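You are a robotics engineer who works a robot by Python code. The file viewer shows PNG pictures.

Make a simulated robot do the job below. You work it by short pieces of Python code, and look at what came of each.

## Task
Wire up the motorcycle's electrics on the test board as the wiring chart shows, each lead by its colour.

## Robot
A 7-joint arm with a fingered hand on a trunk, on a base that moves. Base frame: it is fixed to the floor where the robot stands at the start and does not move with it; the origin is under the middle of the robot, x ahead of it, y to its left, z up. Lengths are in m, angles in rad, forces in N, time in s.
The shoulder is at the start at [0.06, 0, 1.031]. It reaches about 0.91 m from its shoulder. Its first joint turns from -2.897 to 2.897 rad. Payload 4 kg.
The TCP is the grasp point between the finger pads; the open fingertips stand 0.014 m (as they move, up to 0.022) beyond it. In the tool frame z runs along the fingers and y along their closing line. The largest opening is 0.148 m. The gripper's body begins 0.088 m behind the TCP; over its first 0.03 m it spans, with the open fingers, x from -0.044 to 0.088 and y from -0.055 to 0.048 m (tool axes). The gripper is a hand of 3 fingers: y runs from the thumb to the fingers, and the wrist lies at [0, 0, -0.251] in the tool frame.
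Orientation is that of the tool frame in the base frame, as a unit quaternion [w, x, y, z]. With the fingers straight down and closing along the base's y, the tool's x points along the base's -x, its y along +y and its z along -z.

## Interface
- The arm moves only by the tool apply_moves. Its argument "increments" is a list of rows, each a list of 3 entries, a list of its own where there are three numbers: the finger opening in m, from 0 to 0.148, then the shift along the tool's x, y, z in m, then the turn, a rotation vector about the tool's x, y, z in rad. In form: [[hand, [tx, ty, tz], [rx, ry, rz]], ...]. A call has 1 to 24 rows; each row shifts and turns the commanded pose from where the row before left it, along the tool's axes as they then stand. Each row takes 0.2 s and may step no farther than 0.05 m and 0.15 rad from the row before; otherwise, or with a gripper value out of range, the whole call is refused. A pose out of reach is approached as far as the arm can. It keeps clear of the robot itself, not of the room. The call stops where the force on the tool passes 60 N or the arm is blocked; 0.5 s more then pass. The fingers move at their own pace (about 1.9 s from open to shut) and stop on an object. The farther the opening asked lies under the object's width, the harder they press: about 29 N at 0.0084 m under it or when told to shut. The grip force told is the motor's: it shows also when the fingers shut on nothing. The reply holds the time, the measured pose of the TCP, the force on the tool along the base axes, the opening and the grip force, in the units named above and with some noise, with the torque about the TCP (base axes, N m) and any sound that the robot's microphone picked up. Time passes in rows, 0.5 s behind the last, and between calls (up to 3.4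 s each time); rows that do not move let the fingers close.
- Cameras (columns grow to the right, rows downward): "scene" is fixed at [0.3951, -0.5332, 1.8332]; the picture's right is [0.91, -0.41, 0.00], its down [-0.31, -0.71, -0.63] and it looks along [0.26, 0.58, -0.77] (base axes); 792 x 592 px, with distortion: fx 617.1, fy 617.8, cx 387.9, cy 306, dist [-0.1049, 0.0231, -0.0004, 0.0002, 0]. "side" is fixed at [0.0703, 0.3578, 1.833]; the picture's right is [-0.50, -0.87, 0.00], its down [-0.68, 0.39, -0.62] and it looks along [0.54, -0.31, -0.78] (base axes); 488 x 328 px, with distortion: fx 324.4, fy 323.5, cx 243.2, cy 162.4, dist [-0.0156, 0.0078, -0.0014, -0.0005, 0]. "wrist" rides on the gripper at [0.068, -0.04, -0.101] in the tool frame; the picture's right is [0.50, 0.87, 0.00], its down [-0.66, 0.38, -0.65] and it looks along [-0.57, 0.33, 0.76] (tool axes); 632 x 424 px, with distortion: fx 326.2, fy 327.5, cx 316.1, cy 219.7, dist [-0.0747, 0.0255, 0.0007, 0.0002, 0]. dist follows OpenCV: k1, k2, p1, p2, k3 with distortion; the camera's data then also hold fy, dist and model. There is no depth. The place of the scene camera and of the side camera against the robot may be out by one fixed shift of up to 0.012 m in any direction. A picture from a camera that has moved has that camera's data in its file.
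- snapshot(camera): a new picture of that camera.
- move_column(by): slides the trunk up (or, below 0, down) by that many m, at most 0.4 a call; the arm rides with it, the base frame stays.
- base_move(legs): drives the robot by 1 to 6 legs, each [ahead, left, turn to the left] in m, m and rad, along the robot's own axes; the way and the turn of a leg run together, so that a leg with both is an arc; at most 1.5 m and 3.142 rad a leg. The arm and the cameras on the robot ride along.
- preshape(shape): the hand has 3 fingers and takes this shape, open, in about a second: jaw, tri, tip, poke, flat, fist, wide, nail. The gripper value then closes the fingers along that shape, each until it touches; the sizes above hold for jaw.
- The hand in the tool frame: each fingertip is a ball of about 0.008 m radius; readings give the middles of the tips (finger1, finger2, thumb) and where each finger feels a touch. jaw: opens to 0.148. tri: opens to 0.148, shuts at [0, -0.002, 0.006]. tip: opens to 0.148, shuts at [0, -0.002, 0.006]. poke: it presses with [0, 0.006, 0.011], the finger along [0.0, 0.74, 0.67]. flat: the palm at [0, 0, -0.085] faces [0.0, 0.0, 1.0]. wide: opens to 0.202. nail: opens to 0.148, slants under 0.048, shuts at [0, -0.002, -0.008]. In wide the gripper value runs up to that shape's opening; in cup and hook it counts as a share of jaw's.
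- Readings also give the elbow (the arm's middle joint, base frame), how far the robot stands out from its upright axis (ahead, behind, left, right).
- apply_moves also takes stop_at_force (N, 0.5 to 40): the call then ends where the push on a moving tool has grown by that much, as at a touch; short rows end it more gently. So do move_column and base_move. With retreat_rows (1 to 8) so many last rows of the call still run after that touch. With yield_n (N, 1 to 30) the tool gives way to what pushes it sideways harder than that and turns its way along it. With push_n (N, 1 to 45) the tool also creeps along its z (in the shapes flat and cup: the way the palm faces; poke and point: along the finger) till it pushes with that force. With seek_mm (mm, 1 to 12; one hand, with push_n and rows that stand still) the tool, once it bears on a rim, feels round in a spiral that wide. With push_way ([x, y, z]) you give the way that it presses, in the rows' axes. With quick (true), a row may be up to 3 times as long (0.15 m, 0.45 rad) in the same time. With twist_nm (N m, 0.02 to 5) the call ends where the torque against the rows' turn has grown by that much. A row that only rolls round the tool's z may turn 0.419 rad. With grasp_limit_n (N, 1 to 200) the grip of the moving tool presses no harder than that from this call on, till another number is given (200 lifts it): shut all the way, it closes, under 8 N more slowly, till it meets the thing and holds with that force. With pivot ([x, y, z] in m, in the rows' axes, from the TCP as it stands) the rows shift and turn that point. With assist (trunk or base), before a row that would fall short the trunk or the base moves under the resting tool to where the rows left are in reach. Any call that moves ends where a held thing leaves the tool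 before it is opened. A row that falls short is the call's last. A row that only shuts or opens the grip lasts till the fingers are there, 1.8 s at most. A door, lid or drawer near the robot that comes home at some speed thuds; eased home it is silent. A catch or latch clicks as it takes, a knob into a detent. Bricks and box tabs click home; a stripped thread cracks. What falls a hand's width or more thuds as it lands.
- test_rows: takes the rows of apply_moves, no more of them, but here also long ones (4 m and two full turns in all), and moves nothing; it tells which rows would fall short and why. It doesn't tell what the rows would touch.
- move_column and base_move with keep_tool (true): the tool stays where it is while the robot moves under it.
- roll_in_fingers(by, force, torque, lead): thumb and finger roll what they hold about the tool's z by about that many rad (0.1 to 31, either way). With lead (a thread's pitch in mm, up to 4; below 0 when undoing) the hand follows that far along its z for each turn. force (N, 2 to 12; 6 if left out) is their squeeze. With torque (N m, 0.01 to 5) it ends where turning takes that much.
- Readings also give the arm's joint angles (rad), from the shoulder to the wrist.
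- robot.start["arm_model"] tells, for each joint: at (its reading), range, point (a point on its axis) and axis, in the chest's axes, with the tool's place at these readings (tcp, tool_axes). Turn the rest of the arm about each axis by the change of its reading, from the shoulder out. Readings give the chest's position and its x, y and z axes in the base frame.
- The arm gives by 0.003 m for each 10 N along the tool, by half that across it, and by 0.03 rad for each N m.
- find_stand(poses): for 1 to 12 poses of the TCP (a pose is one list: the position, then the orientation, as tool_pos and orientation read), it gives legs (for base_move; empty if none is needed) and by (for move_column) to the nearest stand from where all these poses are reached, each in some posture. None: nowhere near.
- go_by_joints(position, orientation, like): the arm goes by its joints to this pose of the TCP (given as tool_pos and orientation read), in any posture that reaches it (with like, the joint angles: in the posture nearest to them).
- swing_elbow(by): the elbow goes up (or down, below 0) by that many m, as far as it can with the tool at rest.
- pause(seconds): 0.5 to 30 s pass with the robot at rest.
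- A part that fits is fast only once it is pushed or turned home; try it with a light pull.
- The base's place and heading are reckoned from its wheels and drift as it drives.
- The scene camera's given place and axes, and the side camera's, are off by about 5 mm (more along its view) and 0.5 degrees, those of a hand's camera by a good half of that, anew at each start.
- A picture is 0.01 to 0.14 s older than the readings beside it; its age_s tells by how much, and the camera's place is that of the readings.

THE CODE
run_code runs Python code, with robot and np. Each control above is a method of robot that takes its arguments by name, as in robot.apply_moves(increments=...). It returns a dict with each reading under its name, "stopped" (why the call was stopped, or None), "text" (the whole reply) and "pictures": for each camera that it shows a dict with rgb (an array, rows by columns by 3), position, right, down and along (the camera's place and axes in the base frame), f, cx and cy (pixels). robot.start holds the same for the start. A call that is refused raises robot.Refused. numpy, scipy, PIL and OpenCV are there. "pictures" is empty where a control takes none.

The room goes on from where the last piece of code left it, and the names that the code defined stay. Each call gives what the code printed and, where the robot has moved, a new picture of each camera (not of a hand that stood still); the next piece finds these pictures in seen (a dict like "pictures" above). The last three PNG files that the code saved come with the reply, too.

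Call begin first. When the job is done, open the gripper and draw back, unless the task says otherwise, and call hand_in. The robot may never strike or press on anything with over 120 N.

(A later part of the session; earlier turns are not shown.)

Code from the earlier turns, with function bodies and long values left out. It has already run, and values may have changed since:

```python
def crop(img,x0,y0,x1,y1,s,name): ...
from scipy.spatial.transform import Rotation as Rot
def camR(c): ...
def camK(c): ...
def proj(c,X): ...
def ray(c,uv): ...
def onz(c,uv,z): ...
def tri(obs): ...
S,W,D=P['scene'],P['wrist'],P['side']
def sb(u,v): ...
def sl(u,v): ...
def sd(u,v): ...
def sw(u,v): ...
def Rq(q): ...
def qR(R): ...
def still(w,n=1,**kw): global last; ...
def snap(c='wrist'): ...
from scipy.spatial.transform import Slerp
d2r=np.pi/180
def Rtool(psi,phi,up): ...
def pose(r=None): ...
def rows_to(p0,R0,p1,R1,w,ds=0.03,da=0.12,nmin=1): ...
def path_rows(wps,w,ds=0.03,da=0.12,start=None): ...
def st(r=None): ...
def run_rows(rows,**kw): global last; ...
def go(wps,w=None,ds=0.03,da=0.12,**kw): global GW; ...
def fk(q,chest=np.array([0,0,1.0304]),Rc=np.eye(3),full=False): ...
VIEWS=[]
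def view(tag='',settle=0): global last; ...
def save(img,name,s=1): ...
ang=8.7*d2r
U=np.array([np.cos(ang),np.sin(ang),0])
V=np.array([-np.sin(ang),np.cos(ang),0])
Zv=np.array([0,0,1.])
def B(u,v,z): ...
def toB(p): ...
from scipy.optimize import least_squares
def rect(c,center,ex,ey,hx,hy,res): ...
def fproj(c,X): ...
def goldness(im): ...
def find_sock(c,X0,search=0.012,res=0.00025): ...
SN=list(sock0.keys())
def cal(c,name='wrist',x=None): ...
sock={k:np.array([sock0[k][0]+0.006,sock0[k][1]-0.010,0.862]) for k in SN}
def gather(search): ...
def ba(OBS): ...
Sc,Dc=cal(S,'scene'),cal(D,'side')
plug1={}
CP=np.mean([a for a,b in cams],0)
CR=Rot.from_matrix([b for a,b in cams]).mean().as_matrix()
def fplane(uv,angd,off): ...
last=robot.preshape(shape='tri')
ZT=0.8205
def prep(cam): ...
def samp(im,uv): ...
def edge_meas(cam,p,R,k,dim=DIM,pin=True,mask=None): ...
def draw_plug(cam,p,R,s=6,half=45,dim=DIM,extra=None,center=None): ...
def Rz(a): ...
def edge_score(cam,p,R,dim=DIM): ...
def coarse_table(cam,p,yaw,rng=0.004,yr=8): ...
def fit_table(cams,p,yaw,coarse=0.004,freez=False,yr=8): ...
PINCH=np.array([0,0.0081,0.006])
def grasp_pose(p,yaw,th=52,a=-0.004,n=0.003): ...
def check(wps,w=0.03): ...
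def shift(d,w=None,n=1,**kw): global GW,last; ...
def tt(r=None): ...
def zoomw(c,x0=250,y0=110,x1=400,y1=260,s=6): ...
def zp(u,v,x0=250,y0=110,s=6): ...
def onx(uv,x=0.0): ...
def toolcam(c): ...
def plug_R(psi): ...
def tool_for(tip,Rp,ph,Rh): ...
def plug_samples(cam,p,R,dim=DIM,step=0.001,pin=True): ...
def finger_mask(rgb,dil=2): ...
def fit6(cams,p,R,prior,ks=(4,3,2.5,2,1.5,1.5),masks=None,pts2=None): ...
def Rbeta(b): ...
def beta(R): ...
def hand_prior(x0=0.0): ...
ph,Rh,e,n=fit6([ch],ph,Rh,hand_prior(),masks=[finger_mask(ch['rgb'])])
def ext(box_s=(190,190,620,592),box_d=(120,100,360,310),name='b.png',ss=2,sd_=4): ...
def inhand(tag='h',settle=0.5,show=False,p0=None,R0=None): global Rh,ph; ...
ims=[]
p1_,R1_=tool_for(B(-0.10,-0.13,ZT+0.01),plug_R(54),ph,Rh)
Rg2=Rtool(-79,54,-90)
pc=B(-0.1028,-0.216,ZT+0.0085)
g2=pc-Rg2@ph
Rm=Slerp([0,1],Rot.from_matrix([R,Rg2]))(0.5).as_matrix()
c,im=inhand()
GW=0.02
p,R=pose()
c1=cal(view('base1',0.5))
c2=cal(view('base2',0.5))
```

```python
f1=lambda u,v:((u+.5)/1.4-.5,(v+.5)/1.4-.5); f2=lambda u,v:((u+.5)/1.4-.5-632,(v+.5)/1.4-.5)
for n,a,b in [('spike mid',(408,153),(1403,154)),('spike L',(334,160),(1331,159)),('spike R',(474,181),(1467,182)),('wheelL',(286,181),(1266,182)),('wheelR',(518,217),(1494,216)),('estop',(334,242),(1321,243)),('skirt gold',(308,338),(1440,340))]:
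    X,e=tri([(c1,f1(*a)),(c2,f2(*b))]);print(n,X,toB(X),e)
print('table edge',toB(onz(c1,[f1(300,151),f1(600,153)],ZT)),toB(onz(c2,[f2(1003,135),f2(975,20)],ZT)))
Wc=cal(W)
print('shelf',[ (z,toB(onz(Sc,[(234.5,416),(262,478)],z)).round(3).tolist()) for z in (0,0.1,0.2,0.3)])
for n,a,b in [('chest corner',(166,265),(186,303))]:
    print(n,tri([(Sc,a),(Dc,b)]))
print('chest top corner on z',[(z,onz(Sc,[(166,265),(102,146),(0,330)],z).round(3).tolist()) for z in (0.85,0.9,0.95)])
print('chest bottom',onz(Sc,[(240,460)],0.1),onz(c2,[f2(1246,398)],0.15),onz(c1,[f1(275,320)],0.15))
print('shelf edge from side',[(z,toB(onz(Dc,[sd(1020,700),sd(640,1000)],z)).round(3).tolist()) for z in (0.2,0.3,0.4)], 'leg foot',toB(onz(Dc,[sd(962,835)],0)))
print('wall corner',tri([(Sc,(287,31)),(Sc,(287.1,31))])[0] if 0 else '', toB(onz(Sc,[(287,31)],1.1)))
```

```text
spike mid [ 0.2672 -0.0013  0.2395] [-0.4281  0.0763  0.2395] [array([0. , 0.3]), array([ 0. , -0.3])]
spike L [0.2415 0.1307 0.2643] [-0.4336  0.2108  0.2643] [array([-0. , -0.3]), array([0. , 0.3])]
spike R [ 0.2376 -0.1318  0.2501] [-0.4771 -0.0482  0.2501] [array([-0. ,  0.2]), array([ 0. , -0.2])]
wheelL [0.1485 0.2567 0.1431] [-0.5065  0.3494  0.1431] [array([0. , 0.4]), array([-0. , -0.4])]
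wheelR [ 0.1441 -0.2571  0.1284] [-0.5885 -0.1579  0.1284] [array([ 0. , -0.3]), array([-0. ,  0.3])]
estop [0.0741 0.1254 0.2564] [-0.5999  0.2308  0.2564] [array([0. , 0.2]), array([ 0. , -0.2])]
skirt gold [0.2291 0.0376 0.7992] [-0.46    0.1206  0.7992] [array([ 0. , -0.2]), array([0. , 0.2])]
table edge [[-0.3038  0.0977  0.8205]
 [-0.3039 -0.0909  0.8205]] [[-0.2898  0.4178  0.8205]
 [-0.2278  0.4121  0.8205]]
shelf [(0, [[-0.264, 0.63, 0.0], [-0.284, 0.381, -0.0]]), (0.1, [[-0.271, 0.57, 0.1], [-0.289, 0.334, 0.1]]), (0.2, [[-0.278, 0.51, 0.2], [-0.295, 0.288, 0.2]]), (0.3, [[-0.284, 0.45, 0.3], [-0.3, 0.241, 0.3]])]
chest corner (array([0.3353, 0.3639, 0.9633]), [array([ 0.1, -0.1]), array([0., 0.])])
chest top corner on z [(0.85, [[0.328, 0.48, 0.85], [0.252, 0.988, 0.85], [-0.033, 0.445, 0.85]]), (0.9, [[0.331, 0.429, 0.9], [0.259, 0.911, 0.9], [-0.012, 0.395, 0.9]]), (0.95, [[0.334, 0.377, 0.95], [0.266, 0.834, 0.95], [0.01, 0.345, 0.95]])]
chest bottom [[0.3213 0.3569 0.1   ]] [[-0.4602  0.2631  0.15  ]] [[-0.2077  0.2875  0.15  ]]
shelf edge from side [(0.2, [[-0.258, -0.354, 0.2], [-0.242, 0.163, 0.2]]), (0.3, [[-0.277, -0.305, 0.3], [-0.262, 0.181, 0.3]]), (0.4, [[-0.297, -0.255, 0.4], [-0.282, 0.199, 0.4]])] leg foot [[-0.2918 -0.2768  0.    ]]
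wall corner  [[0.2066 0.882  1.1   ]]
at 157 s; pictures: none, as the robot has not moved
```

```python
TC=[np.eye(3),np.zeros(3)]
def pose(r=None):
    r=r or last
    return TC[0]@np.array(r['tool_pos'],float)+TC[1],TC[0]@Rq(r['orientation'])
def xf(c,Rm,t):
    d=dict(c);d['position']=Rm@np.array(c['position'])+t
    for k in('right','down','along'): d[k]=Rm@np.array(c[k])
    return d
def view(tag='',settle=0):
    global last
    if settle: last=robot.pause(seconds=settle)
    r=robot.snapshot(camera='wrist'); c=xf(r['pictures']['wrist'],*TC)
    c['tag']=tag;c['tool']=pose();c['q']=last['joint angles'];c['tips']=np.array(last['fingertips']);c['chest']=last['chest position'];c['base']=last['robot x, y, heading']
    VIEWS.append(c); return c
go([((0.50,0.05,1.03),Rtool(9,35,-30))],0.148,0.04,0.14)
last=robot.base_move(legs=[[0.08,-0.005,0.0]],stop_at_force=5);print(last['text'])
def recal(vs,search=0.010,apply=True,names=None,minscore=0.88):
    obs=[]
    for c in vs:
        cc=cal(c)
        for k in (names or SN):
            p=fproj(cc,sock[k])[0]
            if not(8<p[0]<624 and 8<p[1]<416): continue
            uv,s,X,im=find_sock(cc,sock[k],search)
            if s>minscore: obs.append((cc,k,uv))
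    c0=np.mean([sock[k] for _,k,_ in obs],0)
    def res(x): return np.concatenate([fproj(cc,Rz(x[3])@(sock[k]-c0)+c0+x[:3])[0]-uv for cc,k,uv in obs])
    s=least_squares(res,np.zeros(4),loss='soft_l1',x_scale=0.001);x=s.x
    print('recal',len(obs),x,'rms',np.sqrt(np.mean(s.fun**2)))
    if apply:
        Ri=Rz(-x[3]);ti=c0-Ri@(c0+np.r_[x[:2],0]);TC[0],TC[1]=Ri@TC[0],Ri@TC[1]+ti
    return x
vs=[]
for v in (0.22,0.05,-0.12):
    go([(B(0.0,v,1.0),Rtool(9,45,-30 if v<0.2 else -10))],0.148,0.04,0.14);vs.append(view('b',0.6));print(st())
x=recal(vs);print(TC)
```

```text
time: 160.4
tool_pos: [0.5794, 0.0459, 1.0308]
orientation: [-0.098, 0.939, -0.171, 0.281]
force: [1.0, -0.6, -0.2]
moment: [0.02, -0.03, -0.02]
gripper_width: 0.1472
finger_force: 0.0
shape: tri
fingertips: [[0.0705, 0.0408, 0.0066], [-0.071, 0.0414, 0.0057], [-0.0003, -0.0816, 0.0068]]
joint angles: [0.895, -0.162, 0.909, 2.201, 0.429, 0.468, 1.651]
elbow: [0.1409, 0.0401, 1.3656]
trunk travel left (down, up): [-0.468, 0.122]
robot x, y, heading: [0.0794, -0.0056, -0.004]
stands out: [0.562, 0.326, 0.322, 0.265]
chest position: [0.0796, -0.0054, 1.0328]
chest axes: [[1.0, 0.0003, 0.0003], [-0.0003, 1.0, -0.0002], [-0.0003, 0.0002, 1.0]]
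pos [0.6695, 0.2058, 1.0026] F [0.02, 0.09, -0.39] w 0.1472 ff 0.0 q [-0.34  0.26  0.16  1.97 -1.09  0.3   3.03] col 1.0323 stop None
pos [0.6936, 0.038, 1.0003] F [-0.06, -0.22, -0.08] w 0.1472 ff 0.0 q [ 0.41  0.24  0.51  2.05 -0.35  0.11  2.31] col 1.0333 stop None
pos [0.7205, -0.1308, 0.9978] F [-0.08, 0.03, -0.41] w 0.1472 ff 0.0 q [ 1.14  0.56  1.02  1.84 -0.38  0.27  1.88] col 1.034 stop None
recal 35 [-0.0009 -0.0001 -0.0001  0.0005] rms 0.7323023610435386
[array([[ 1.    ,  0.0005,  0.    ],
       [-0.0005,  1.    ,  0.    ],
       [ 0.    ,  0.    ,  1.    ]]), array([0.0009, 0.0005, 0.    ])]
at 167 s; pictures: scene, wrist, side
```

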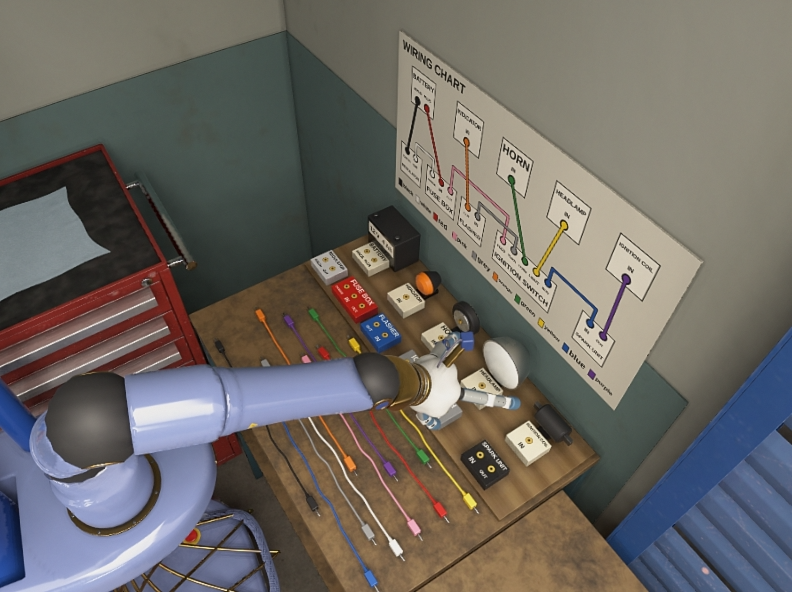

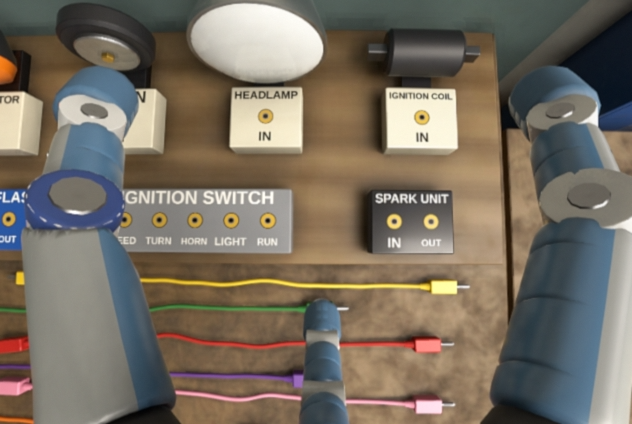

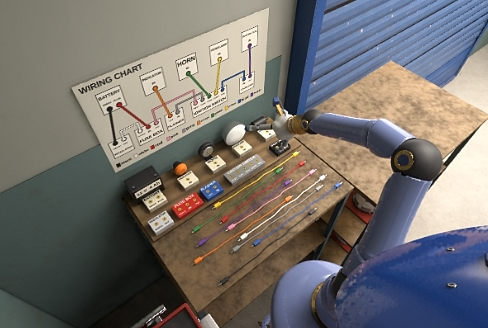

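```python
def yawidx(R):
    # tool angle (deg) of world +X once the tool is stood upright, in (-90,270]
    z=R[:,2];ax=np.cross(z,-Zv);s=np.linalg.norm(ax)
    Ru=R if s<1e-6 else Rot.from_rotvec(ax/s*np.arccos(np.clip(-z[2],-1,1))).as_matrix()@R
    a=np.degrees(np.arctan2(Ru[0,1],Ru[0,0])); return (a+90)%360-90
def tiltvec(R):
    z=R[:,2];ax=np.cross(-Zv,z);s=np.linalg.norm(ax)
    return np.zeros(3) if s<1e-6 else ax/s*np.arccos(np.clip(-z[2],-1,1))
def Rfrom(tv,yi): return Rot.from_rotvec(tv).as_matrix()@Rtool(0,0,yi)
def swing(p0,R0,p1,R1,n=6,lift=0.0,y1=None,y0=None):
    y0=yawidx(R0) if y0 is None else y0; y1=yawidx(R1) if y1 is None else y1; t0,t1=tiltvec(R0),tiltvec(R1)
    return [(p0+(np.array(p1)-p0)*s+Zv*lift*np.sin(np.pi*s),Rfrom(t0+(t1-t0)*s,y0+(y1-y0)*s)) for s in np.linspace(0,1,n+1)[1:]]
PK={}
def hover(p,yaw,th=52,w=0.017,zsafe=1.0,coarse=0.005,yr=8,back=0.055):
    g,Rg=grasp_pose(p,yaw,th);h=g-Rg[:,2]*back
    p0,R0=pose();wps=[]
    if np.linalg.norm(p0-h)>0.06 or np.linalg.norm(Rot.from_matrix(R0.T@Rg).as_rotvec())>0.4:
        if p0[2]<zsafe-0.01: p0=np.r_[p0[:2],zsafe];wps.append((p0,R0))
        wps+=swing(p0,R0,np.r_[h[:2],max(h[2]+0.06,zsafe-0.05)],Rg,4)
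    wps.append((h,Rg))
    t=check(wps,w)
    if not t.startswith('every row'): print(t); return None
    go(wps,w,0.04,0.13);c=cal(view('pre',0.8));print(st())
    p1,y1,e=fit_table([c],p,yaw,coarse,yr=yr);print('fit',toB(p1),'yaw %.1f e %.2f'%(y1/d2r,e),'shift',(p1-p)*1000)
    PK.update(p=p1,yaw=y1,th=th,w=w)
    Rp=Rz(y1);ex=[p1+Rp@np.array([-0.006,s*0.018,-0.006]) for s in(-1,1)]
    return draw_plug(c,p1,Rp,5,60,extra=np.array(ex))
def PB(k): X=plug1[k].copy();X[2]=ZT+0.006;return X
im=hover(PB('blueL'),ang+np.pi/2)
if im is not None: save(im,'a.png')
```

```text
pos [0.4436, 0.0396, 0.873] F [0.04, 0.22, -0.43] w 0.0186 ff 0.1 q [ 1.4   1.09  1.26  2.19 -0.22  0.9   1.4 ] col 1.0326 stop None
fit [-0.2448  0.1376  0.8265] yaw 96.7 e 0.22 shift [0.933  0.9395 0.    ]
at 171 s; pictures: scene, wrist, side, a.png
```

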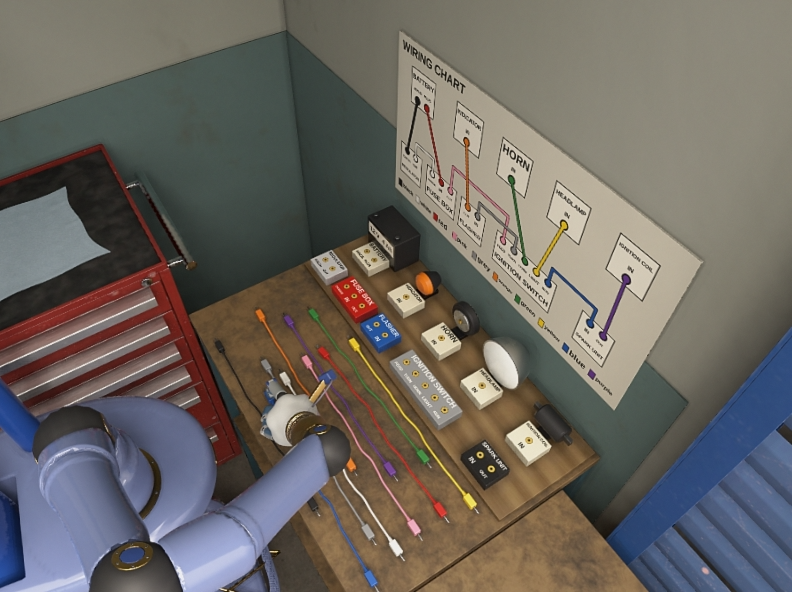

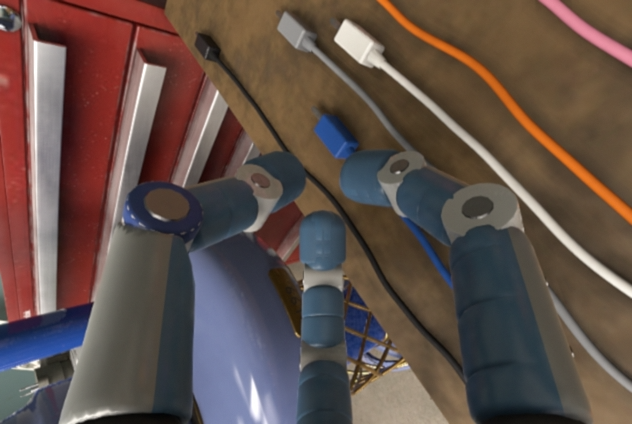

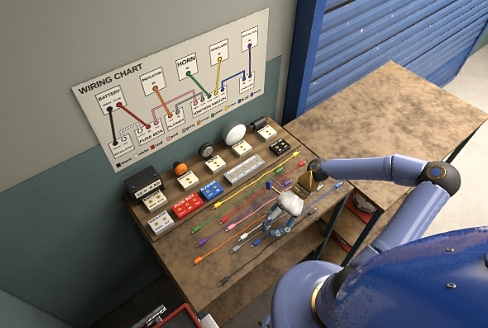

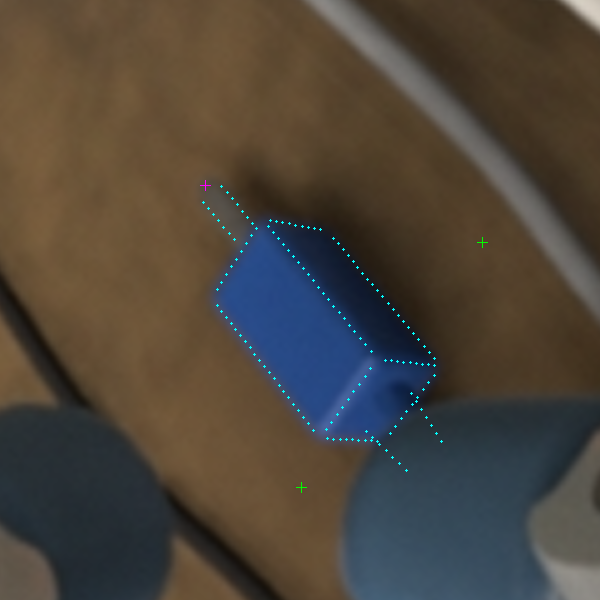

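```python
def descend(refit=True,a=-0.004):
    p,yaw,th,w=PK['p'],PK['yaw'],PK['th'],PK['w']
    g,Rg=grasp_pose(p,yaw,th,a)
    go([(g+Zv*0.016,Rg)],w,ds=0.012)
    c=cal(view('mid',0.5));im=None
    if refit:
        m=finger_mask(c['rgb'])
        p0=p.copy()
        p1,R1,e,n=fit6([c],p,Rz(yaw),lambda pp_,R:np.r_[(pp_[2]-ZT-0.006)/0.0001,R[2,:2]/0.003,(pp_-p0)[:2]/0.002,(np.arctan2((Rz(-yaw)@R)[1,0],(Rz(-yaw)@R)[0,0]))/0.03],ks=(3,2.5,2,1.5),masks=[m])
        y1=np.arctan2(R1[1,0],R1[0,0]);print('refit shift(plug frame)',Rz(yaw).T@(p1-p)*1000,'yaw %.1f e %.2f n %d'%(y1/d2r,e,n))
        im=draw_plug(c,p1,R1,5,45)
        if n>50 and e<0.45 and np.linalg.norm(p1-p)<0.004: p,yaw=p1,y1;PK.update(p=p,yaw=yaw)
        g,Rg=grasp_pose(p,yaw,th,a)
    go([(g+Zv*0.007,Rg)],w,ds=0.006)
    pt,R=pose();d=g-Zv*0.004-pt
    shift(d,w,7,stop_at_force=2.0)
    pt,R=pose();print(st(),tt());e=Rz(yaw).T@(pt+R@PINCH-p);print('pinch in plug frame',e*1000)
    return im,e
def close(lim=15):
    global GW
    GW=0.0;shift(-Zv*0.001,0.0,4,grasp_limit_n=lim);still(0.0,2);print(st(),tt())
im,e=descend()
ims=[im]
if e[2]<0.0045 and abs(e[1])<0.002:
    close();shift(Zv*0.03,0.0,5);still(0.0,4,grasp_limit_n=200);print(st(),tt())
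    c,im=inhand(p0=np.array([0,0.0058,0.0115]),R0=Rbeta(31));ims.append(im)
save(np.hstack(ims),'a.png')
```

```text
refit shift(plug frame) [-0.059   0.9062 -0.0012] yaw 94.9 e 0.30 n 59
pos [0.4394, 0.0821, 0.8394] F [0.5, 0.2, 1.5] w 0.0179 ff 0.1 q [ 1.32  1.12  1.18  2.3  -0.25  0.65  1.45] col 1.0324 stop stopped in row 7: the force on the tool changed by as much as was asked; the commanded pose now lies on the row's line, as far along as the tool got tips [[0.0146, 0.0081, 0.0061], [-0.0145, 0.0085, 0.0055], [0.0003, -0.0172, 0.0061]] touch None
pinch in plug frame [-4.8043 -1.5957  2.8233]
pos [0.4393, 0.0821, 0.839] F [0.0, 0.07, 3.16] w 0.0005 ff 15.7 q [ 1.32  1.12  1.18  2.3  -0.25  0.65  1.44] col 1.0324 stop None tips [[0.0109, 0.0053, 0.0058], [-0.01, 0.0047, 0.0061], [0.0004, -0.0026, 0.005]] touch [[0.0058, 0.0044, 0.0067], [-0.0054, 0.0048, 0.0058], [-0.0006, 0.0022, 0.0076]]
pos [0.4377, 0.0818, 0.8674] F [0.05, 0.12, -0.07] w 0.0006 ff 29.4 q [ 1.36  1.07  1.26  2.31 -0.19  0.7   1.46] col 1.0324 stop None tips [[0.011, 0.0046, 0.005], [-0.01, 0.0047, 0.0061], [-0.0003, -0.0004, 0.0041]] touch [[0.0069, 0.005, 0.0057], [-0.0061, 0.0051, 0.005], [0.0001, 0.0039, 0.0059]]
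inhand [0.0002 0.007  0.0111] beta 27.9 [ 0.0001 -0.0021] e 0.26 n 42 tipT [ 0.0002 -0.0052  0.0341] tipB [-0.2439  0.1628  0.8506] axis [0.0659 0.9826]
at 181 s; pictures: scene, wrist, side, a.png
```

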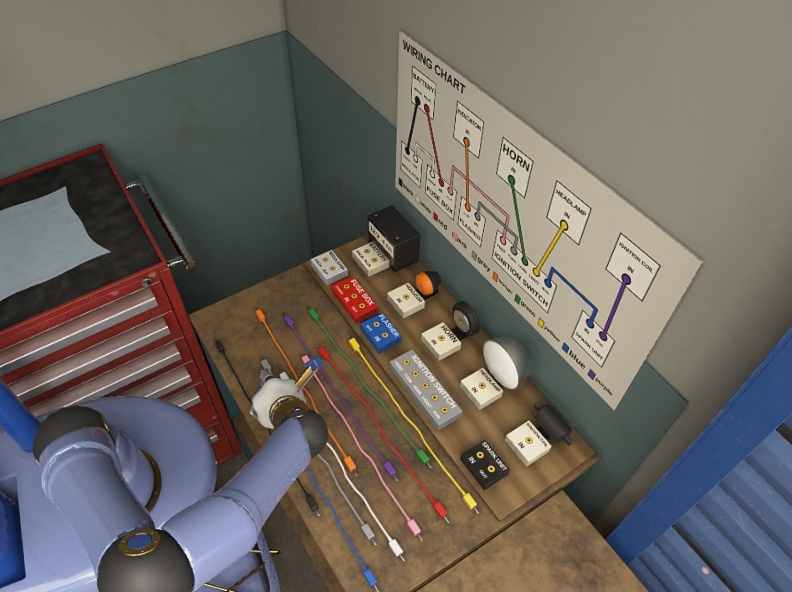

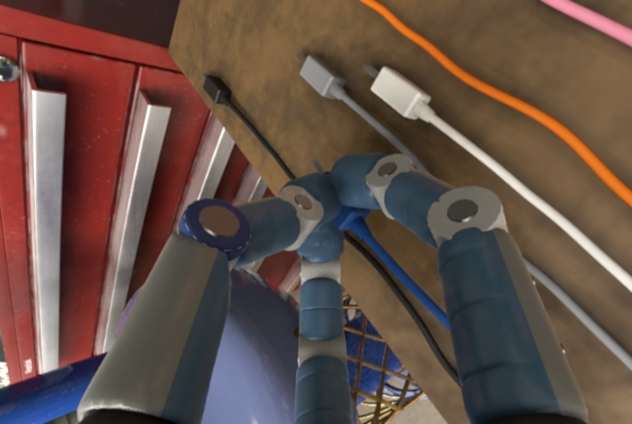

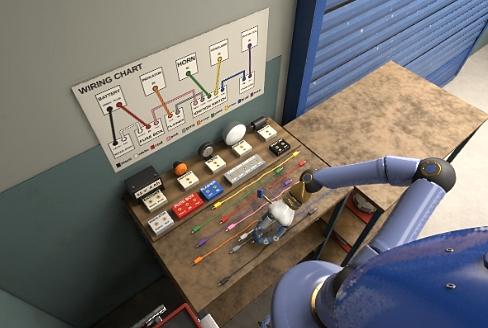

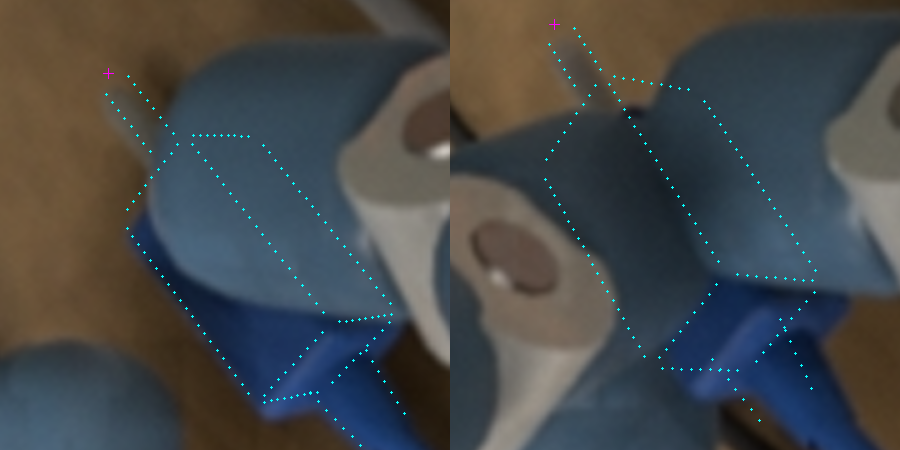

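```python
def mscore(cam,poses,mask):
    im=prep(cam);mk=mask[...,None].astype(np.float32);out=[]
    for R,ps in poses:
        p0=ps.mean(0);pts,tan,kind=plug_samples(cam,p0,R,step=0.0015)
        X=ps[:,None]+(pts@R.T)[None];uv=fproj(cam,X.reshape(-1,3)).reshape(len(ps),-1,2)
        t=fproj(cam,p0+pts@R.T+tan@R.T*1e-4)-fproj(cam,p0+pts@R.T);t/=np.linalg.norm(t,axis=1,keepdims=True);n=np.c_[-t[:,1],t[:,0]]
        g=np.linalg.norm(samp(im,uv+n*0.9)-samp(im,uv-n*0.9),axis=-1);tg=np.linalg.norm(samp(im,uv+t*0.9)-samp(im,uv-t*0.9),axis=-1)
        v=1-samp(mk,uv)[...,0]
        sc=((np.sqrt(np.clip(g-tg,0,40))-2.0)*v*np.where(kind==2,0.5,1)).sum(1)
        out+=[(s,p,R) for s,p in zip(sc,ps)]
    out.sort(key=lambda x:-x[0]);return out
def hand_coarse(ch,mask,p0=np.array([0,0.0065,0.010]),ra=0.007,rn=0.003,bs=range(18,44,3)):
    poses=[]
    for b in bs:
        R=Rbeta(b);A,N=np.meshgrid(np.arange(-ra,ra+1e-9,0.0005),np.arange(-rn,rn+1e-9,0.0005))
        poses.append((R,p0+A.reshape(-1,1)*R[:,0]+N.reshape(-1,1)*R[:,2]))
    return mscore(ch,poses,mask)[0]
def inhand(tag='h',settle=0.5,coarse=False,c=None,s=5):
    global ph,Rh
    c=c or view(tag,settle);ch=toolcam(c);tp=c['tips'];m=finger_mask(ch['rgb'],1)
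    if coarse: sc,ph,Rh=hand_coarse(ch,m)
    ph,Rh,e,n=fit6([ch],ph,Rh,hand_prior((tp[0,0]+tp[1,0])/2*0.5),ks=(3,2.5,2,1.5,1.5),masks=[m])
    p,R=c['tool'];tipw=p+R@(ph+Rh[:,0]*0.026);ax=R@Rh[:,0]
    print('inhand',ph,'beta %.1f'%beta(Rh),Rh[0,[0,2]],'e %.2f n %d'%(e,n),'tipT',ph+Rh[:,0]*0.026,'tipB',toB(tipw),'axis',np.array([ax@U,ax@V]))
    return c,draw_plug(ch,ph,Rh,s,45,center=ph)
c,im=inhand(coarse=True,c=VIEWS[-1])
def table_coarse2(c,p,yaw,m,ra=0.007,rs=0.003,yr=6):
    poses=[]
    for dy in np.arange(-yr,yr+0.1,3):
        R=Rz(yaw+dy*d2r);A,N=np.meshgrid(np.arange(-ra,ra+1e-9,0.0005),np.arange(-rs,rs+1e-9,0.0005))
        poses.append((R,p+A.reshape(-1,1)*R[:,0]+N.reshape(-1,1)*R[:,1]))
    return mscore(c,poses,m)[0]
def table_fit2(c,p,yaw,**kw):
    m=finger_mask(c['rgb'],1);sc,p1,R1=table_coarse2(c,p,yaw,m,**kw)
    p1,R1,e,n=fit6([c],p1,R1,lambda pp_,R:np.r_[(pp_[2]-p[2])/0.0001,R[2,:2]/0.003,(np.arctan2((Rz(-yaw)@R)[1,0],(Rz(-yaw)@R)[0,0]))/0.08],ks=(2.5,2,1.5),masks=[m])
    return p1,np.arctan2(R1[1,0],R1[0,0]),e,n
cm=cal([v for v in VIEWS if v['tag']=='mid'][-1])
p1,y1,e,n=table_fit2(cm,PK['p'],96.7*d2r);print(toB(p1),y1/d2r,e,n)
save(np.hstack([im,draw_plug(cm,p1,Rz(y1),5,45)]),'a.png')
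```

```text
inhand [0.0003 0.0095 0.0088] beta 29.2 [-0.0395 -0.0025] e 0.21 n 56 tipT [-0.0008 -0.0031  0.0315] tipB [-0.2451  0.1596  0.8505] axis [0.0265 0.9881]
[-0.2464  0.1358  0.8265] 96.53364518672434 0.18094770047225345 71
at 181 s; pictures: a.png
```

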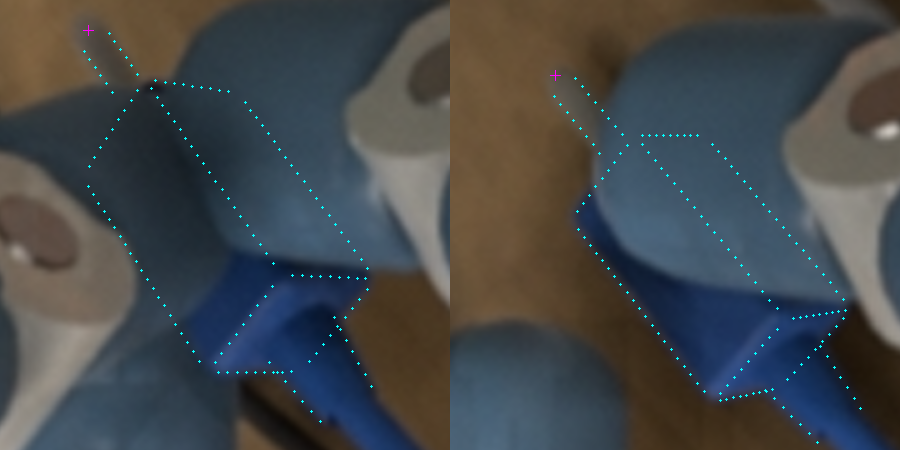

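```python
def descend(a=-0.004):
    p,yaw,th,w=PK['p'],PK['yaw'],PK['th'],PK['w']
    g,Rg=grasp_pose(p,yaw,th,a)
    go([(g+Zv*0.020,Rg)],w,ds=0.012);go([(g+Zv*0.013,Rg)],w,ds=0.012)
    c=cal(view('mid',0.5))
    p1,y1,e,n=table_fit2(c,p,yaw);print('refit shift(plug frame)',Rz(yaw).T@(p1-p)*1000,'yaw %.1f e %.2f n %d'%(y1/d2r,e,n))
    im=draw_plug(c,p1,Rz(y1),5,45)
    if n>45 and e<0.4: p,yaw=p1,(y1+np.angle(np.exp(1j*(yaw-y1)))/2);PK.update(p=p,yaw=yaw)
    else: print('refit not used')
    g,Rg=grasp_pose(p,yaw,th,a)
    go([(g+Zv*0.008,Rg)],w,ds=0.006)
    pt,R=pose();d=g-Zv*0.004-pt
    shift(d,w,8,stop_at_force=2.0)
    pt,R=pose();print(st(),tt());e=Rz(yaw).T@(pt+R@PINCH-p);print('pinch in plug frame',e*1000)
    return im,e
def close(lim=15,dz=0.003):
    global GW
    shift(-Zv*dz*0.4,0.013,2,grasp_limit_n=lim)
    GW=0.0;shift(-Zv*dz*0.6,0.0,3);still(0.0,2);print(st(),tt())
def pinchinfo():
    tp=np.array(last['fingertips']);print('pinch a,s,n',Rh.T@((tp[0]+tp[1])/2-ph)*1000,'thumb',Rh.T@(tp[2]-ph)*1000)
shift(-Zv*0.02,0.0,4);shift(-Zv*0.012,0.0,10,stop_at_force=1.5);print(st())
still(0.018,5);GW=0.018
shift(Zv*0.02,0.018,4)
PK.update(p=p1,yaw=y1,w=0.017)
im,e=descend(a=-0.005);ims=[im]
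if e[2]<0.0045 and abs(e[1])<0.002:
    close();shift(Zv*0.03,0.0,5);print(st(),tt())
    c,im=inhand(coarse=True);ims.append(im);pinchinfo()
save(np.hstack(ims),'a.png')
```

```text
pos [0.4394, 0.0817, 0.8389] F [0.7, -0.3, 2.3] w 0.0005 ff 28.7 q [ 1.32  1.11  1.18  2.3  -0.22  0.65  1.43] col 1.0324 stop stopped in row 9: the force on the tool changed by as much as was asked; the commanded pose now lies on the row's line, as far along as the tool got
refit shift(plug frame) [-1.4732 -0.7528  0.008 ] yaw 95.8 e 0.15 n 83
pos [0.4385, 0.0776, 0.8388] F [-0.2, -0.2, 0.5] w 0.0179 ff 0.1 q [ 1.31  1.1   1.17  2.28 -0.22  0.69  1.4 ] col 1.0324 stop stopped in row 7: the force on the tool changed by as much as was asked; the commanded pose now lies on the row's line, as far along as the tool got tips [[0.0144, 0.008, 0.006], [-0.0143, 0.0078, 0.0055], [-0.0002, -0.0174, 0.0052]] touch None
pinch in plug frame [-6.0073  0.0607  2.2168]
pos [0.4384, 0.0792, 0.8386] F [0.42, 0.12, -0.19] w 0.0143 ff 15.1 q [ 1.31  1.1   1.16  2.28 -0.22  0.68  1.4 ] col 1.0324 stop None tips [[0.0106, 0.0017, 0.0038], [-0.011, 0.0022, 0.0035], [-0.0001, -0.0055, 0.0003]] touch [[0.0055, 0.0022, 0.0039], [-0.0065, 0.0021, 0.005], [-0.0002, -0.0008, 0.004]]
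pos [0.438, 0.0791, 0.8688] F [0.1, -0.3, 0.7] w 0.0143 ff 15.0 q [ 1.35  1.04  1.24  2.28 -0.16  0.73  1.42] col 1.0324 stop None tips [[0.0106, 0.0017, 0.0038], [-0.011, 0.0022, 0.0035], [-0.0001, -0.0055, 0.0003]] touch [[0.0059, 0.002, 0.0044], [-0.0058, 0.0019, 0.0046], [0.0, -0.0009, 0.0041]]
inhand [0.0001 0.0031 0.0097] beta 31.9 [-0.0486  0.0086] e 0.25 n 50 tipT [-0.0012 -0.0106  0.0317] tipB [-0.2461  0.1616  0.8575] axis [-0.0096  0.9941]
pinch a,s,n [-4.6219  0.1551  3.4657] thumb [-3.3889  0.4213 12.243 ]
at 196 s; pictures: scene, wrist, side, a.png
```

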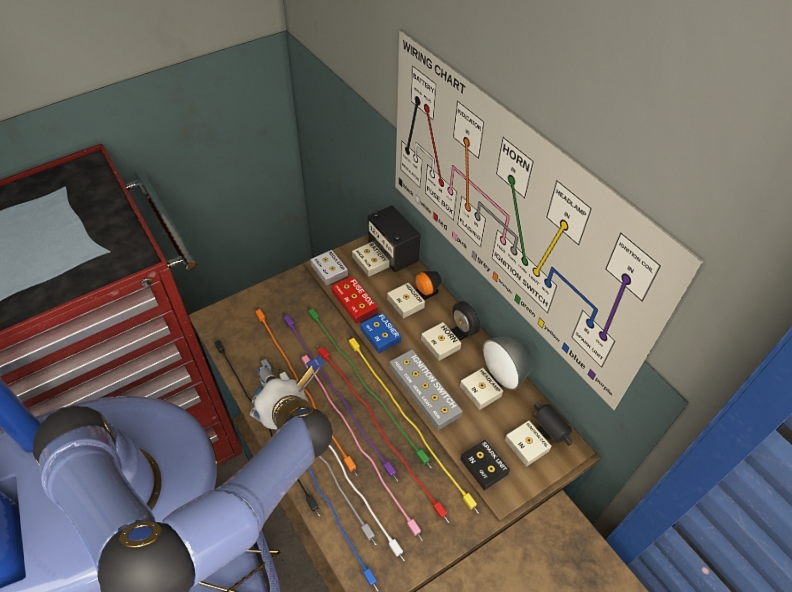

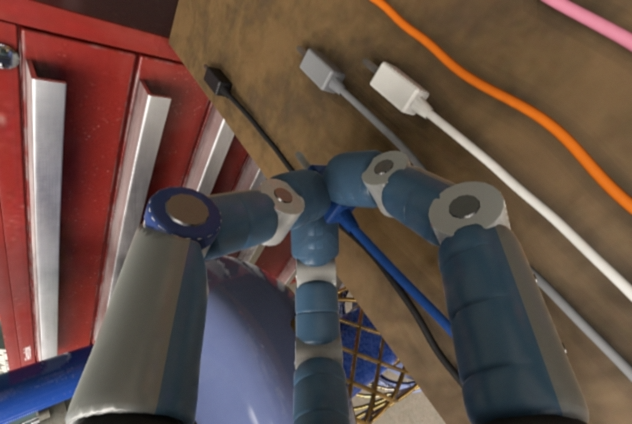

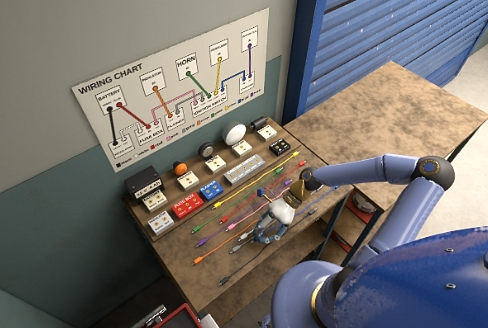

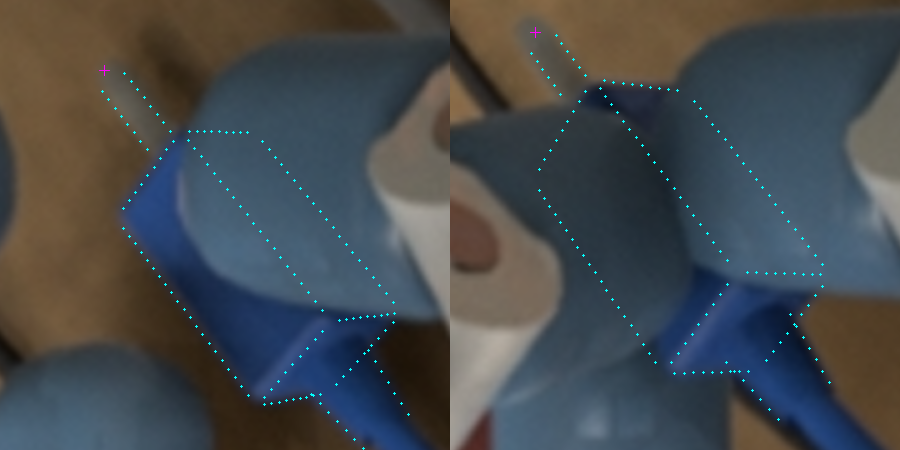

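```python
ZS=0.8537
def tipw():
    p,R=pose();return p+R@(ph+Rh[:,0]*0.026)
def carry(k,psi,h=0.012,via=None,lift=0.03,y1=None,n=6):
    p0,R0=pose();p1,R1=tool_for(sock[k]+Zv*0.05,plug_R(psi),ph,Rh)
    wps=[]
    if p0[2]<0.89: p0=np.r_[p0[:2],0.89];wps.append((p0,R0))
    sw_=swing(p0,R0,p1,R1,n,lift,y1=y1)
    if via is not None:
        ss=np.linspace(0,1,n+1)[1:];mid=(p0+p1)/2
        sw_=[(p+np.r_[(np.array(via)-mid)[:2],0]*np.sin(np.pi*s),R) for (p,R),s in zip(sw_,ss)]
    wps+=sw_
    t=check(wps+[(p1-Zv*0.065,R1)],0.0)
    if not t.startswith('every row'): print(t); return False
    go(wps,0.0,ds=0.025,da=0.09);print(st());return True
def look_sock(k,tag='al',search=0.005,coarse=False,settle=0.5):
    c,im=inhand(tag,settle,coarse=coarse);cc=cal(c)
    uv,s,X,_=find_sock(cc,sock[k],search)
    tip=tipw();print('socket seen at offset',toB(X)-toB(sock[k]),'score %.2f'%s,'tip-socket (u,v,z) mm',(toB(tip)-toB(X))*1000)
    p,R=c['tool']
    im=draw_plug(toolcam(c),ph,Rh,5,60,center=ph+Rh[:,0]*0.014,extra=np.array([R.T@(X-p),R.T@(np.r_[tip[:2],ZS]-p)]))
    return X,s,im
def place_tip(X,psi,**kw):
    p1,R1=tool_for(X,plug_R(psi),ph,Rh);return go([(p1,R1)],0.0,**kw)
K,PSI='sw_run',-15
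if carry(K,PSI):
    c,im0=inhand();pinchinfo()
    place_tip(sock[K]+Zv*0.010,PSI,ds=0.012)
    X,s,im=look_sock(K);save(im,'a.png')
```

```text
pos [0.7119, -0.088, 0.936] F [0.1, 0.2, 0.3] w 0.0115 ff 15.4 q [ 0.9   0.66  1.04  1.83 -1.18  0.62  1.04] col 1.0326 stop None
inhand [-0.0001  0.0031  0.0104] beta 33.9 [-0.0254  0.0177] e 0.24 n 61 tipT [-0.0007 -0.0114  0.032 ] tipB [ 0.0088 -0.0774  0.904 ] axis [-0.0167  0.0342]
pinch a,s,n [-4.3512  0.0065  4.8207] thumb [-3.4492  0.1104 11.9859]
off target [-0.0025  0.0024 -0.0012] 0.009654736043124577
inhand [-0.0001  0.0032  0.0105] beta 33.6 [-0.0302  0.0136] e 0.25 n 58 tipT [-0.0008 -0.0111  0.0322] tipB [ 0.0048 -0.0752  0.8625] axis [-0.0021 -0.0037]
socket seen at offset [ 0.0008 -0.002   0.    ] score 0.98 tip-socket (u,v,z) mm [-2.5324  3.357   8.9117]
at 205 s; pictures: scene, wrist, side, a.png
```

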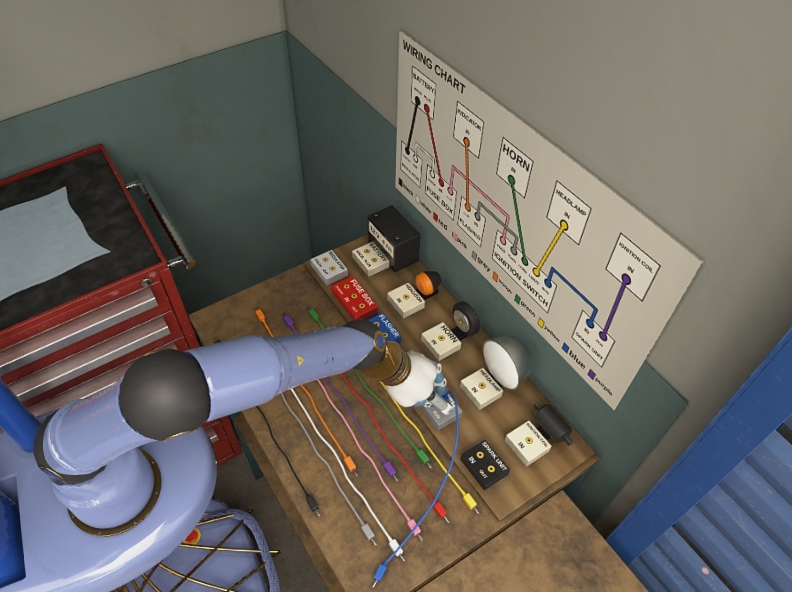

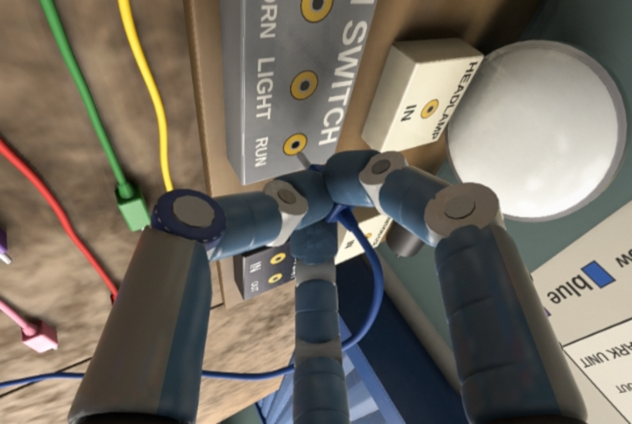

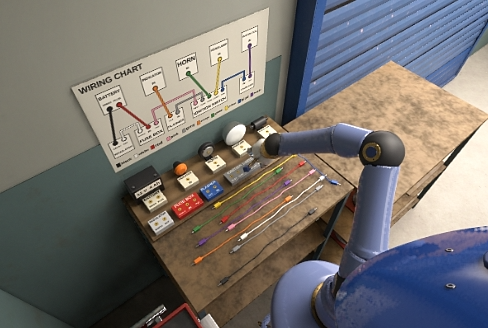

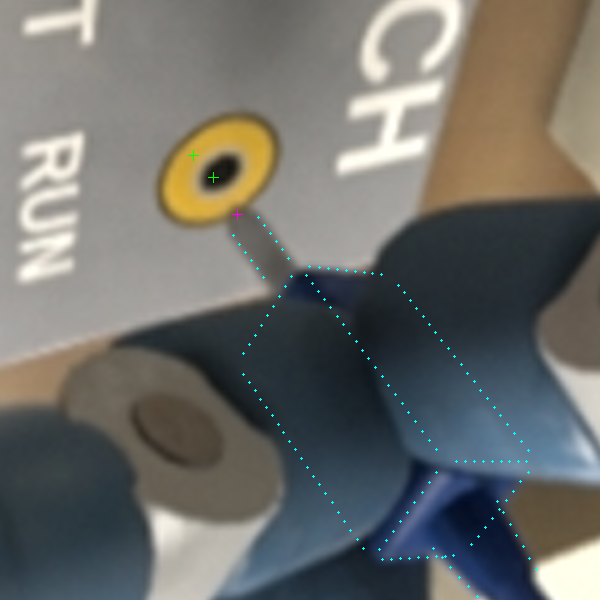

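```python
def view(tag='',settle=0):
    global last
    if settle: last=robot.pause(seconds=settle)
    r=robot.snapshot(camera='wrist'); c=xf(r['pictures']['wrist'],*TC)
    Rt=camR(c).T@CR; c['tool']=(c['position']-Rt@CP,Rt)
    c['tag']=tag;c['q']=last['joint angles'];c['tips']=np.array(last['fingertips']);c['chest']=last['chest position'];c['base']=last['robot x, y, heading']
    VIEWS.append(c)
    if len(VIEWS)>150: del VIEWS[40]
    return c
def look_sock(k,tag='al',search=0.005,coarse=False,settle=0.5):
    c,im=inhand(tag,settle,coarse=coarse);cc=cal(c)
    uv,s,X,_=find_sock(cc,sock[k],search,res=0.0002)
    p,R=c['tool'];tip=p+R@(ph+Rh[:,0]*0.026)
    print('socket seen at offset',(toB(X)-toB(sock[k]))[:2]*1000,'score %.2f'%s,'tip-socket (u,v,z) mm',(toB(tip)-toB(X))*1000,'dpose',(p-pose()[0])*1000)
    im=draw_plug(toolcam(c),ph,Rh,5,45,center=ph+Rh[:,0]*0.016,extra=np.array([R.T@(X-p)]))
    return X,s,im,tip
def servo(Xt,tol=0.0004,n=5):
    for i in range(n):
        e=Xt-tipw()
        if np.linalg.norm(e[:2])<tol and abs(e[2])<0.001: break
        shift(e*(0.9 if i==0 else 0.7),0.0,2);still(0.0,1)
    print('servo',i,(Xt-tipw())*1000)
ims=[]
servo(X+Zv*0.010)
X,s,im,tip=look_sock(K);ims.append(im)
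servo(X+Zv*0.004)
X2,s,im,tip=look_sock(K);ims.append(im)
save(np.hstack(ims),'a.png')
```

```text
servo 4 [ 1.9163  1.1605 -0.9106]
inhand [-0.0001  0.0033  0.0105] beta 33.6 [-0.0313  0.0191] e 0.24 n 63 tipT [-0.0009 -0.0111  0.0322] tipB [ 0.0065 -0.0804  0.8638] axis [-0.0015 -0.0037]
socket seen at offset [ 1.6 -2.8] score 0.98 tip-socket (u,v,z) mm [-1.6531 -1.0632 10.1782] dpose [ 1.2489 -0.867  -0.5248]
servo 4 [-1.1811 -1.6194  0.1936]
inhand [-0.      0.0034  0.0106] beta 33.0 [-0.032   0.0089] e 0.22 n 56 tipT [-0.0009 -0.0107  0.0324] tipB [ 0.0097 -0.0789  0.8586] axis [ 0.007  -0.0098]
socket seen at offset [ 2.  -2.4] score 0.95 tip-socket (u,v,z) mm [1.1049 0.0703 4.9526] dpose [-0.1172 -0.8492  1.1138]
at 216 s; pictures: scene, wrist, side, a.png
```

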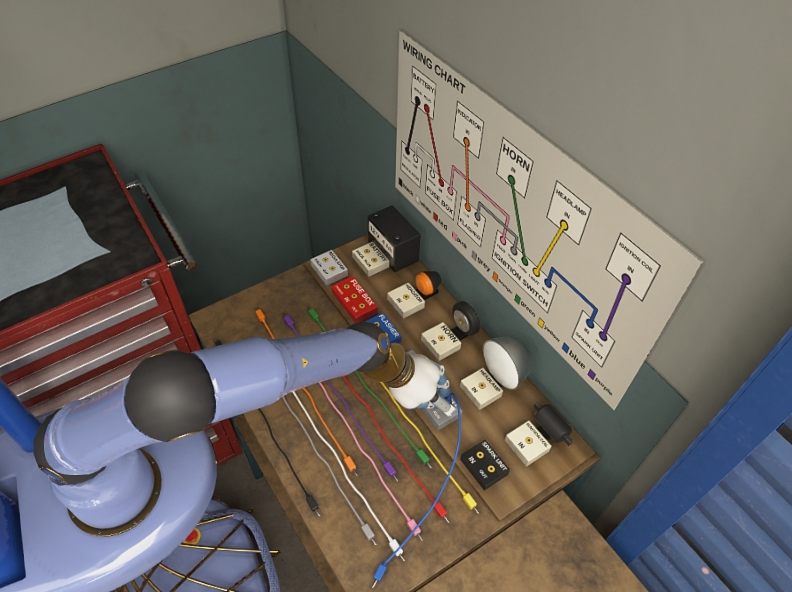

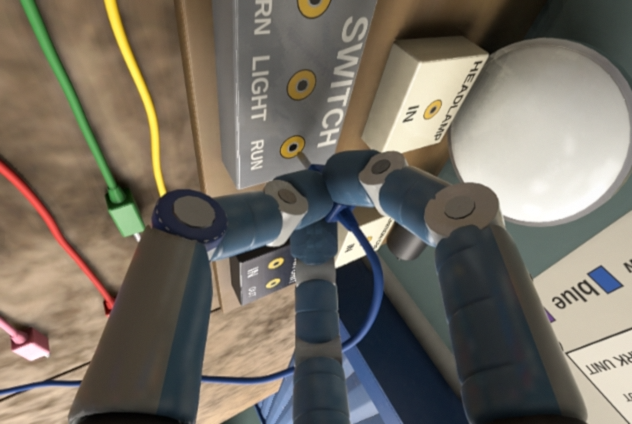

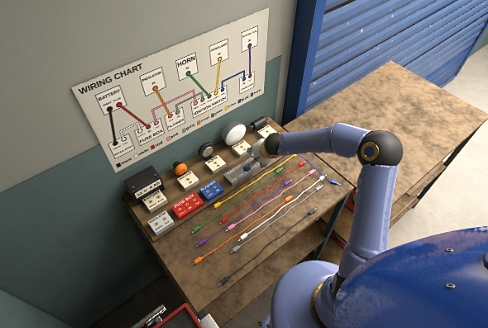

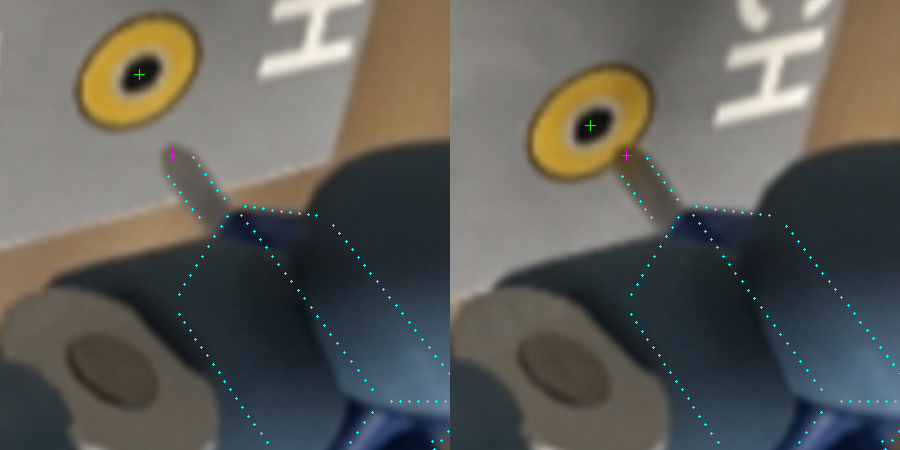

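```python
def sample(n=6,pic=False):
    global last
    for i in range(n):
        last=robot.pause(seconds=0.5);s='t %.1f tip %s'%(last['time'],(toB(tipw())-toB(sock[K]))*1000)
        if pic:
            c=view('x');p,R=c['tool'];uv,sc,X,_=find_sock(cal(c),sock[K],0.005,res=0.0002);s+=' cam %s sockuv %s'%((toB(p+R@(ph+Rh[:,0]*0.026))-toB(sock[K]))*1000,uv.round(1))
        print(s,last['joint angles'],last['chest position'])
shift(Zv*0.005,0.0,2)
sample(6,True)
print('step +u 1mm');shift(U*0.001,0.0,1);sample(4,True)
print('step -u 1mm');shift(-U*0.001,0.0,1);sample(4,True)
```

```text
t 217.0 tip [ 2.6518 -1.7047  8.7495] cam [ 3.6489 -1.6732  8.9737] sockuv [287.2 141.3] [0.806, 0.682, 0.906, 1.881, -1.374, 0.531, 1.22] [0.0785, -0.0059, 1.0324]
t 217.5 tip [ 2.5529 -1.6896  8.7495] cam [ 3.5405 -1.6605  8.8699] sockuv [287.2 141.2] [0.806, 0.682, 0.906, 1.881, -1.374, 0.531, 1.22] [0.0785, -0.0058, 1.0324]
t 218.0 tip [ 2.6518 -1.7047  8.7495] cam [ 3.6489 -1.6732  8.8737] sockuv [287.3 141.4] [0.806, 0.682, 0.906, 1.881, -1.374, 0.531, 1.22] [0.0785, -0.0058, 1.0324]
t 218.5 tip [ 2.5529 -1.6896  8.7495] cam [ 3.5462 -1.6586  8.8717] sockuv [287.2 141.2] [0.806, 0.682, 0.906, 1.881, -1.374, 0.531, 1.22] [0.0785, -0.0059, 1.0324]
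t 219.0 tip [ 2.6518 -1.7047  8.7495] cam [ 3.5501 -1.658   8.8737] sockuv [287.2 141.2] [0.806, 0.682, 0.906, 1.881, -1.374, 0.531, 1.22] [0.0785, -0.0058, 1.0324]
t 219.5 tip [ 2.5529 -1.6896  8.7495] cam [ 3.5405 -1.6605  8.8699] sockuv [287.2 141.2] [0.806, 0.682, 0.906, 1.881, -1.374, 0.531, 1.22] [0.0785, -0.0059, 1.0324]
step +u 1mm
t 220.5 tip [ 3.5262 -1.9401 10.0495] cam [ 3.698  -1.2224  9.0906] sockuv [286.4 140.4] [0.806, 0.682, 0.906, 1.881, -1.37, 0.532, 1.216] [0.0785, -0.0059, 1.0324]
t 221.0 tip [ 3.4273 -1.925  10.0495] cam [ 3.5976 -1.2114  9.0939] sockuv [286.2 140.4] [0.806, 0.682, 0.906, 1.881, -1.37, 0.532, 1.216] [0.0785, -0.0059, 1.0324]
t 221.5 tip [ 3.5262 -1.9401 10.0495] cam [ 3.6239 -1.1058  9.0944] sockuv [286.2 140.3] [0.806, 0.682, 0.906, 1.881, -1.37, 0.532, 1.216] [0.0785, -0.0059, 1.0324]
t 222.1 tip [ 3.4273 -1.925  10.0495] cam [ 3.6239 -1.1058  8.9944] sockuv [286.3 140.4] [0.806, 0.682, 0.906, 1.881, -1.37, 0.532, 1.216] [0.0785, -0.0059, 1.0324]
step -u 1mm
t 223.2 tip [ 3.0627 -2.9819  9.0495] cam [ 2.0612 -2.4531  8.0055] sockuv [288.4 140.2] [0.808, 0.681, 0.904, 1.885, -1.372, 0.529, 1.218] [0.0786, -0.0058, 1.0324]
t 223.7 tip [ 3.0627 -2.9819  9.0495] cam [ 2.0669 -2.4511  8.1074] sockuv [288.3 140.1] [0.808, 0.681, 0.904, 1.885, -1.372, 0.529, 1.218] [0.0785, -0.0059, 1.0324]
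t 224.2 tip [ 3.0627 -2.9819  9.0495] cam [ 2.0669 -2.4511  8.1074] sockuv [288.3 140.1] [0.808, 0.681, 0.904, 1.885, -1.372, 0.529, 1.218] [0.0785, -0.0059, 1.0324]
t 224.7 tip [ 3.0627 -2.9819  9.0495] cam [ 2.0669 -2.4511  8.1074] sockuv [288.3 140.1] [0.808, 0.681, 0.904, 1.885, -1.372, 0.529, 1.218] [0.0785, -0.0059, 1.0324]
at 225 s; pictures: scene, wrist, side
```

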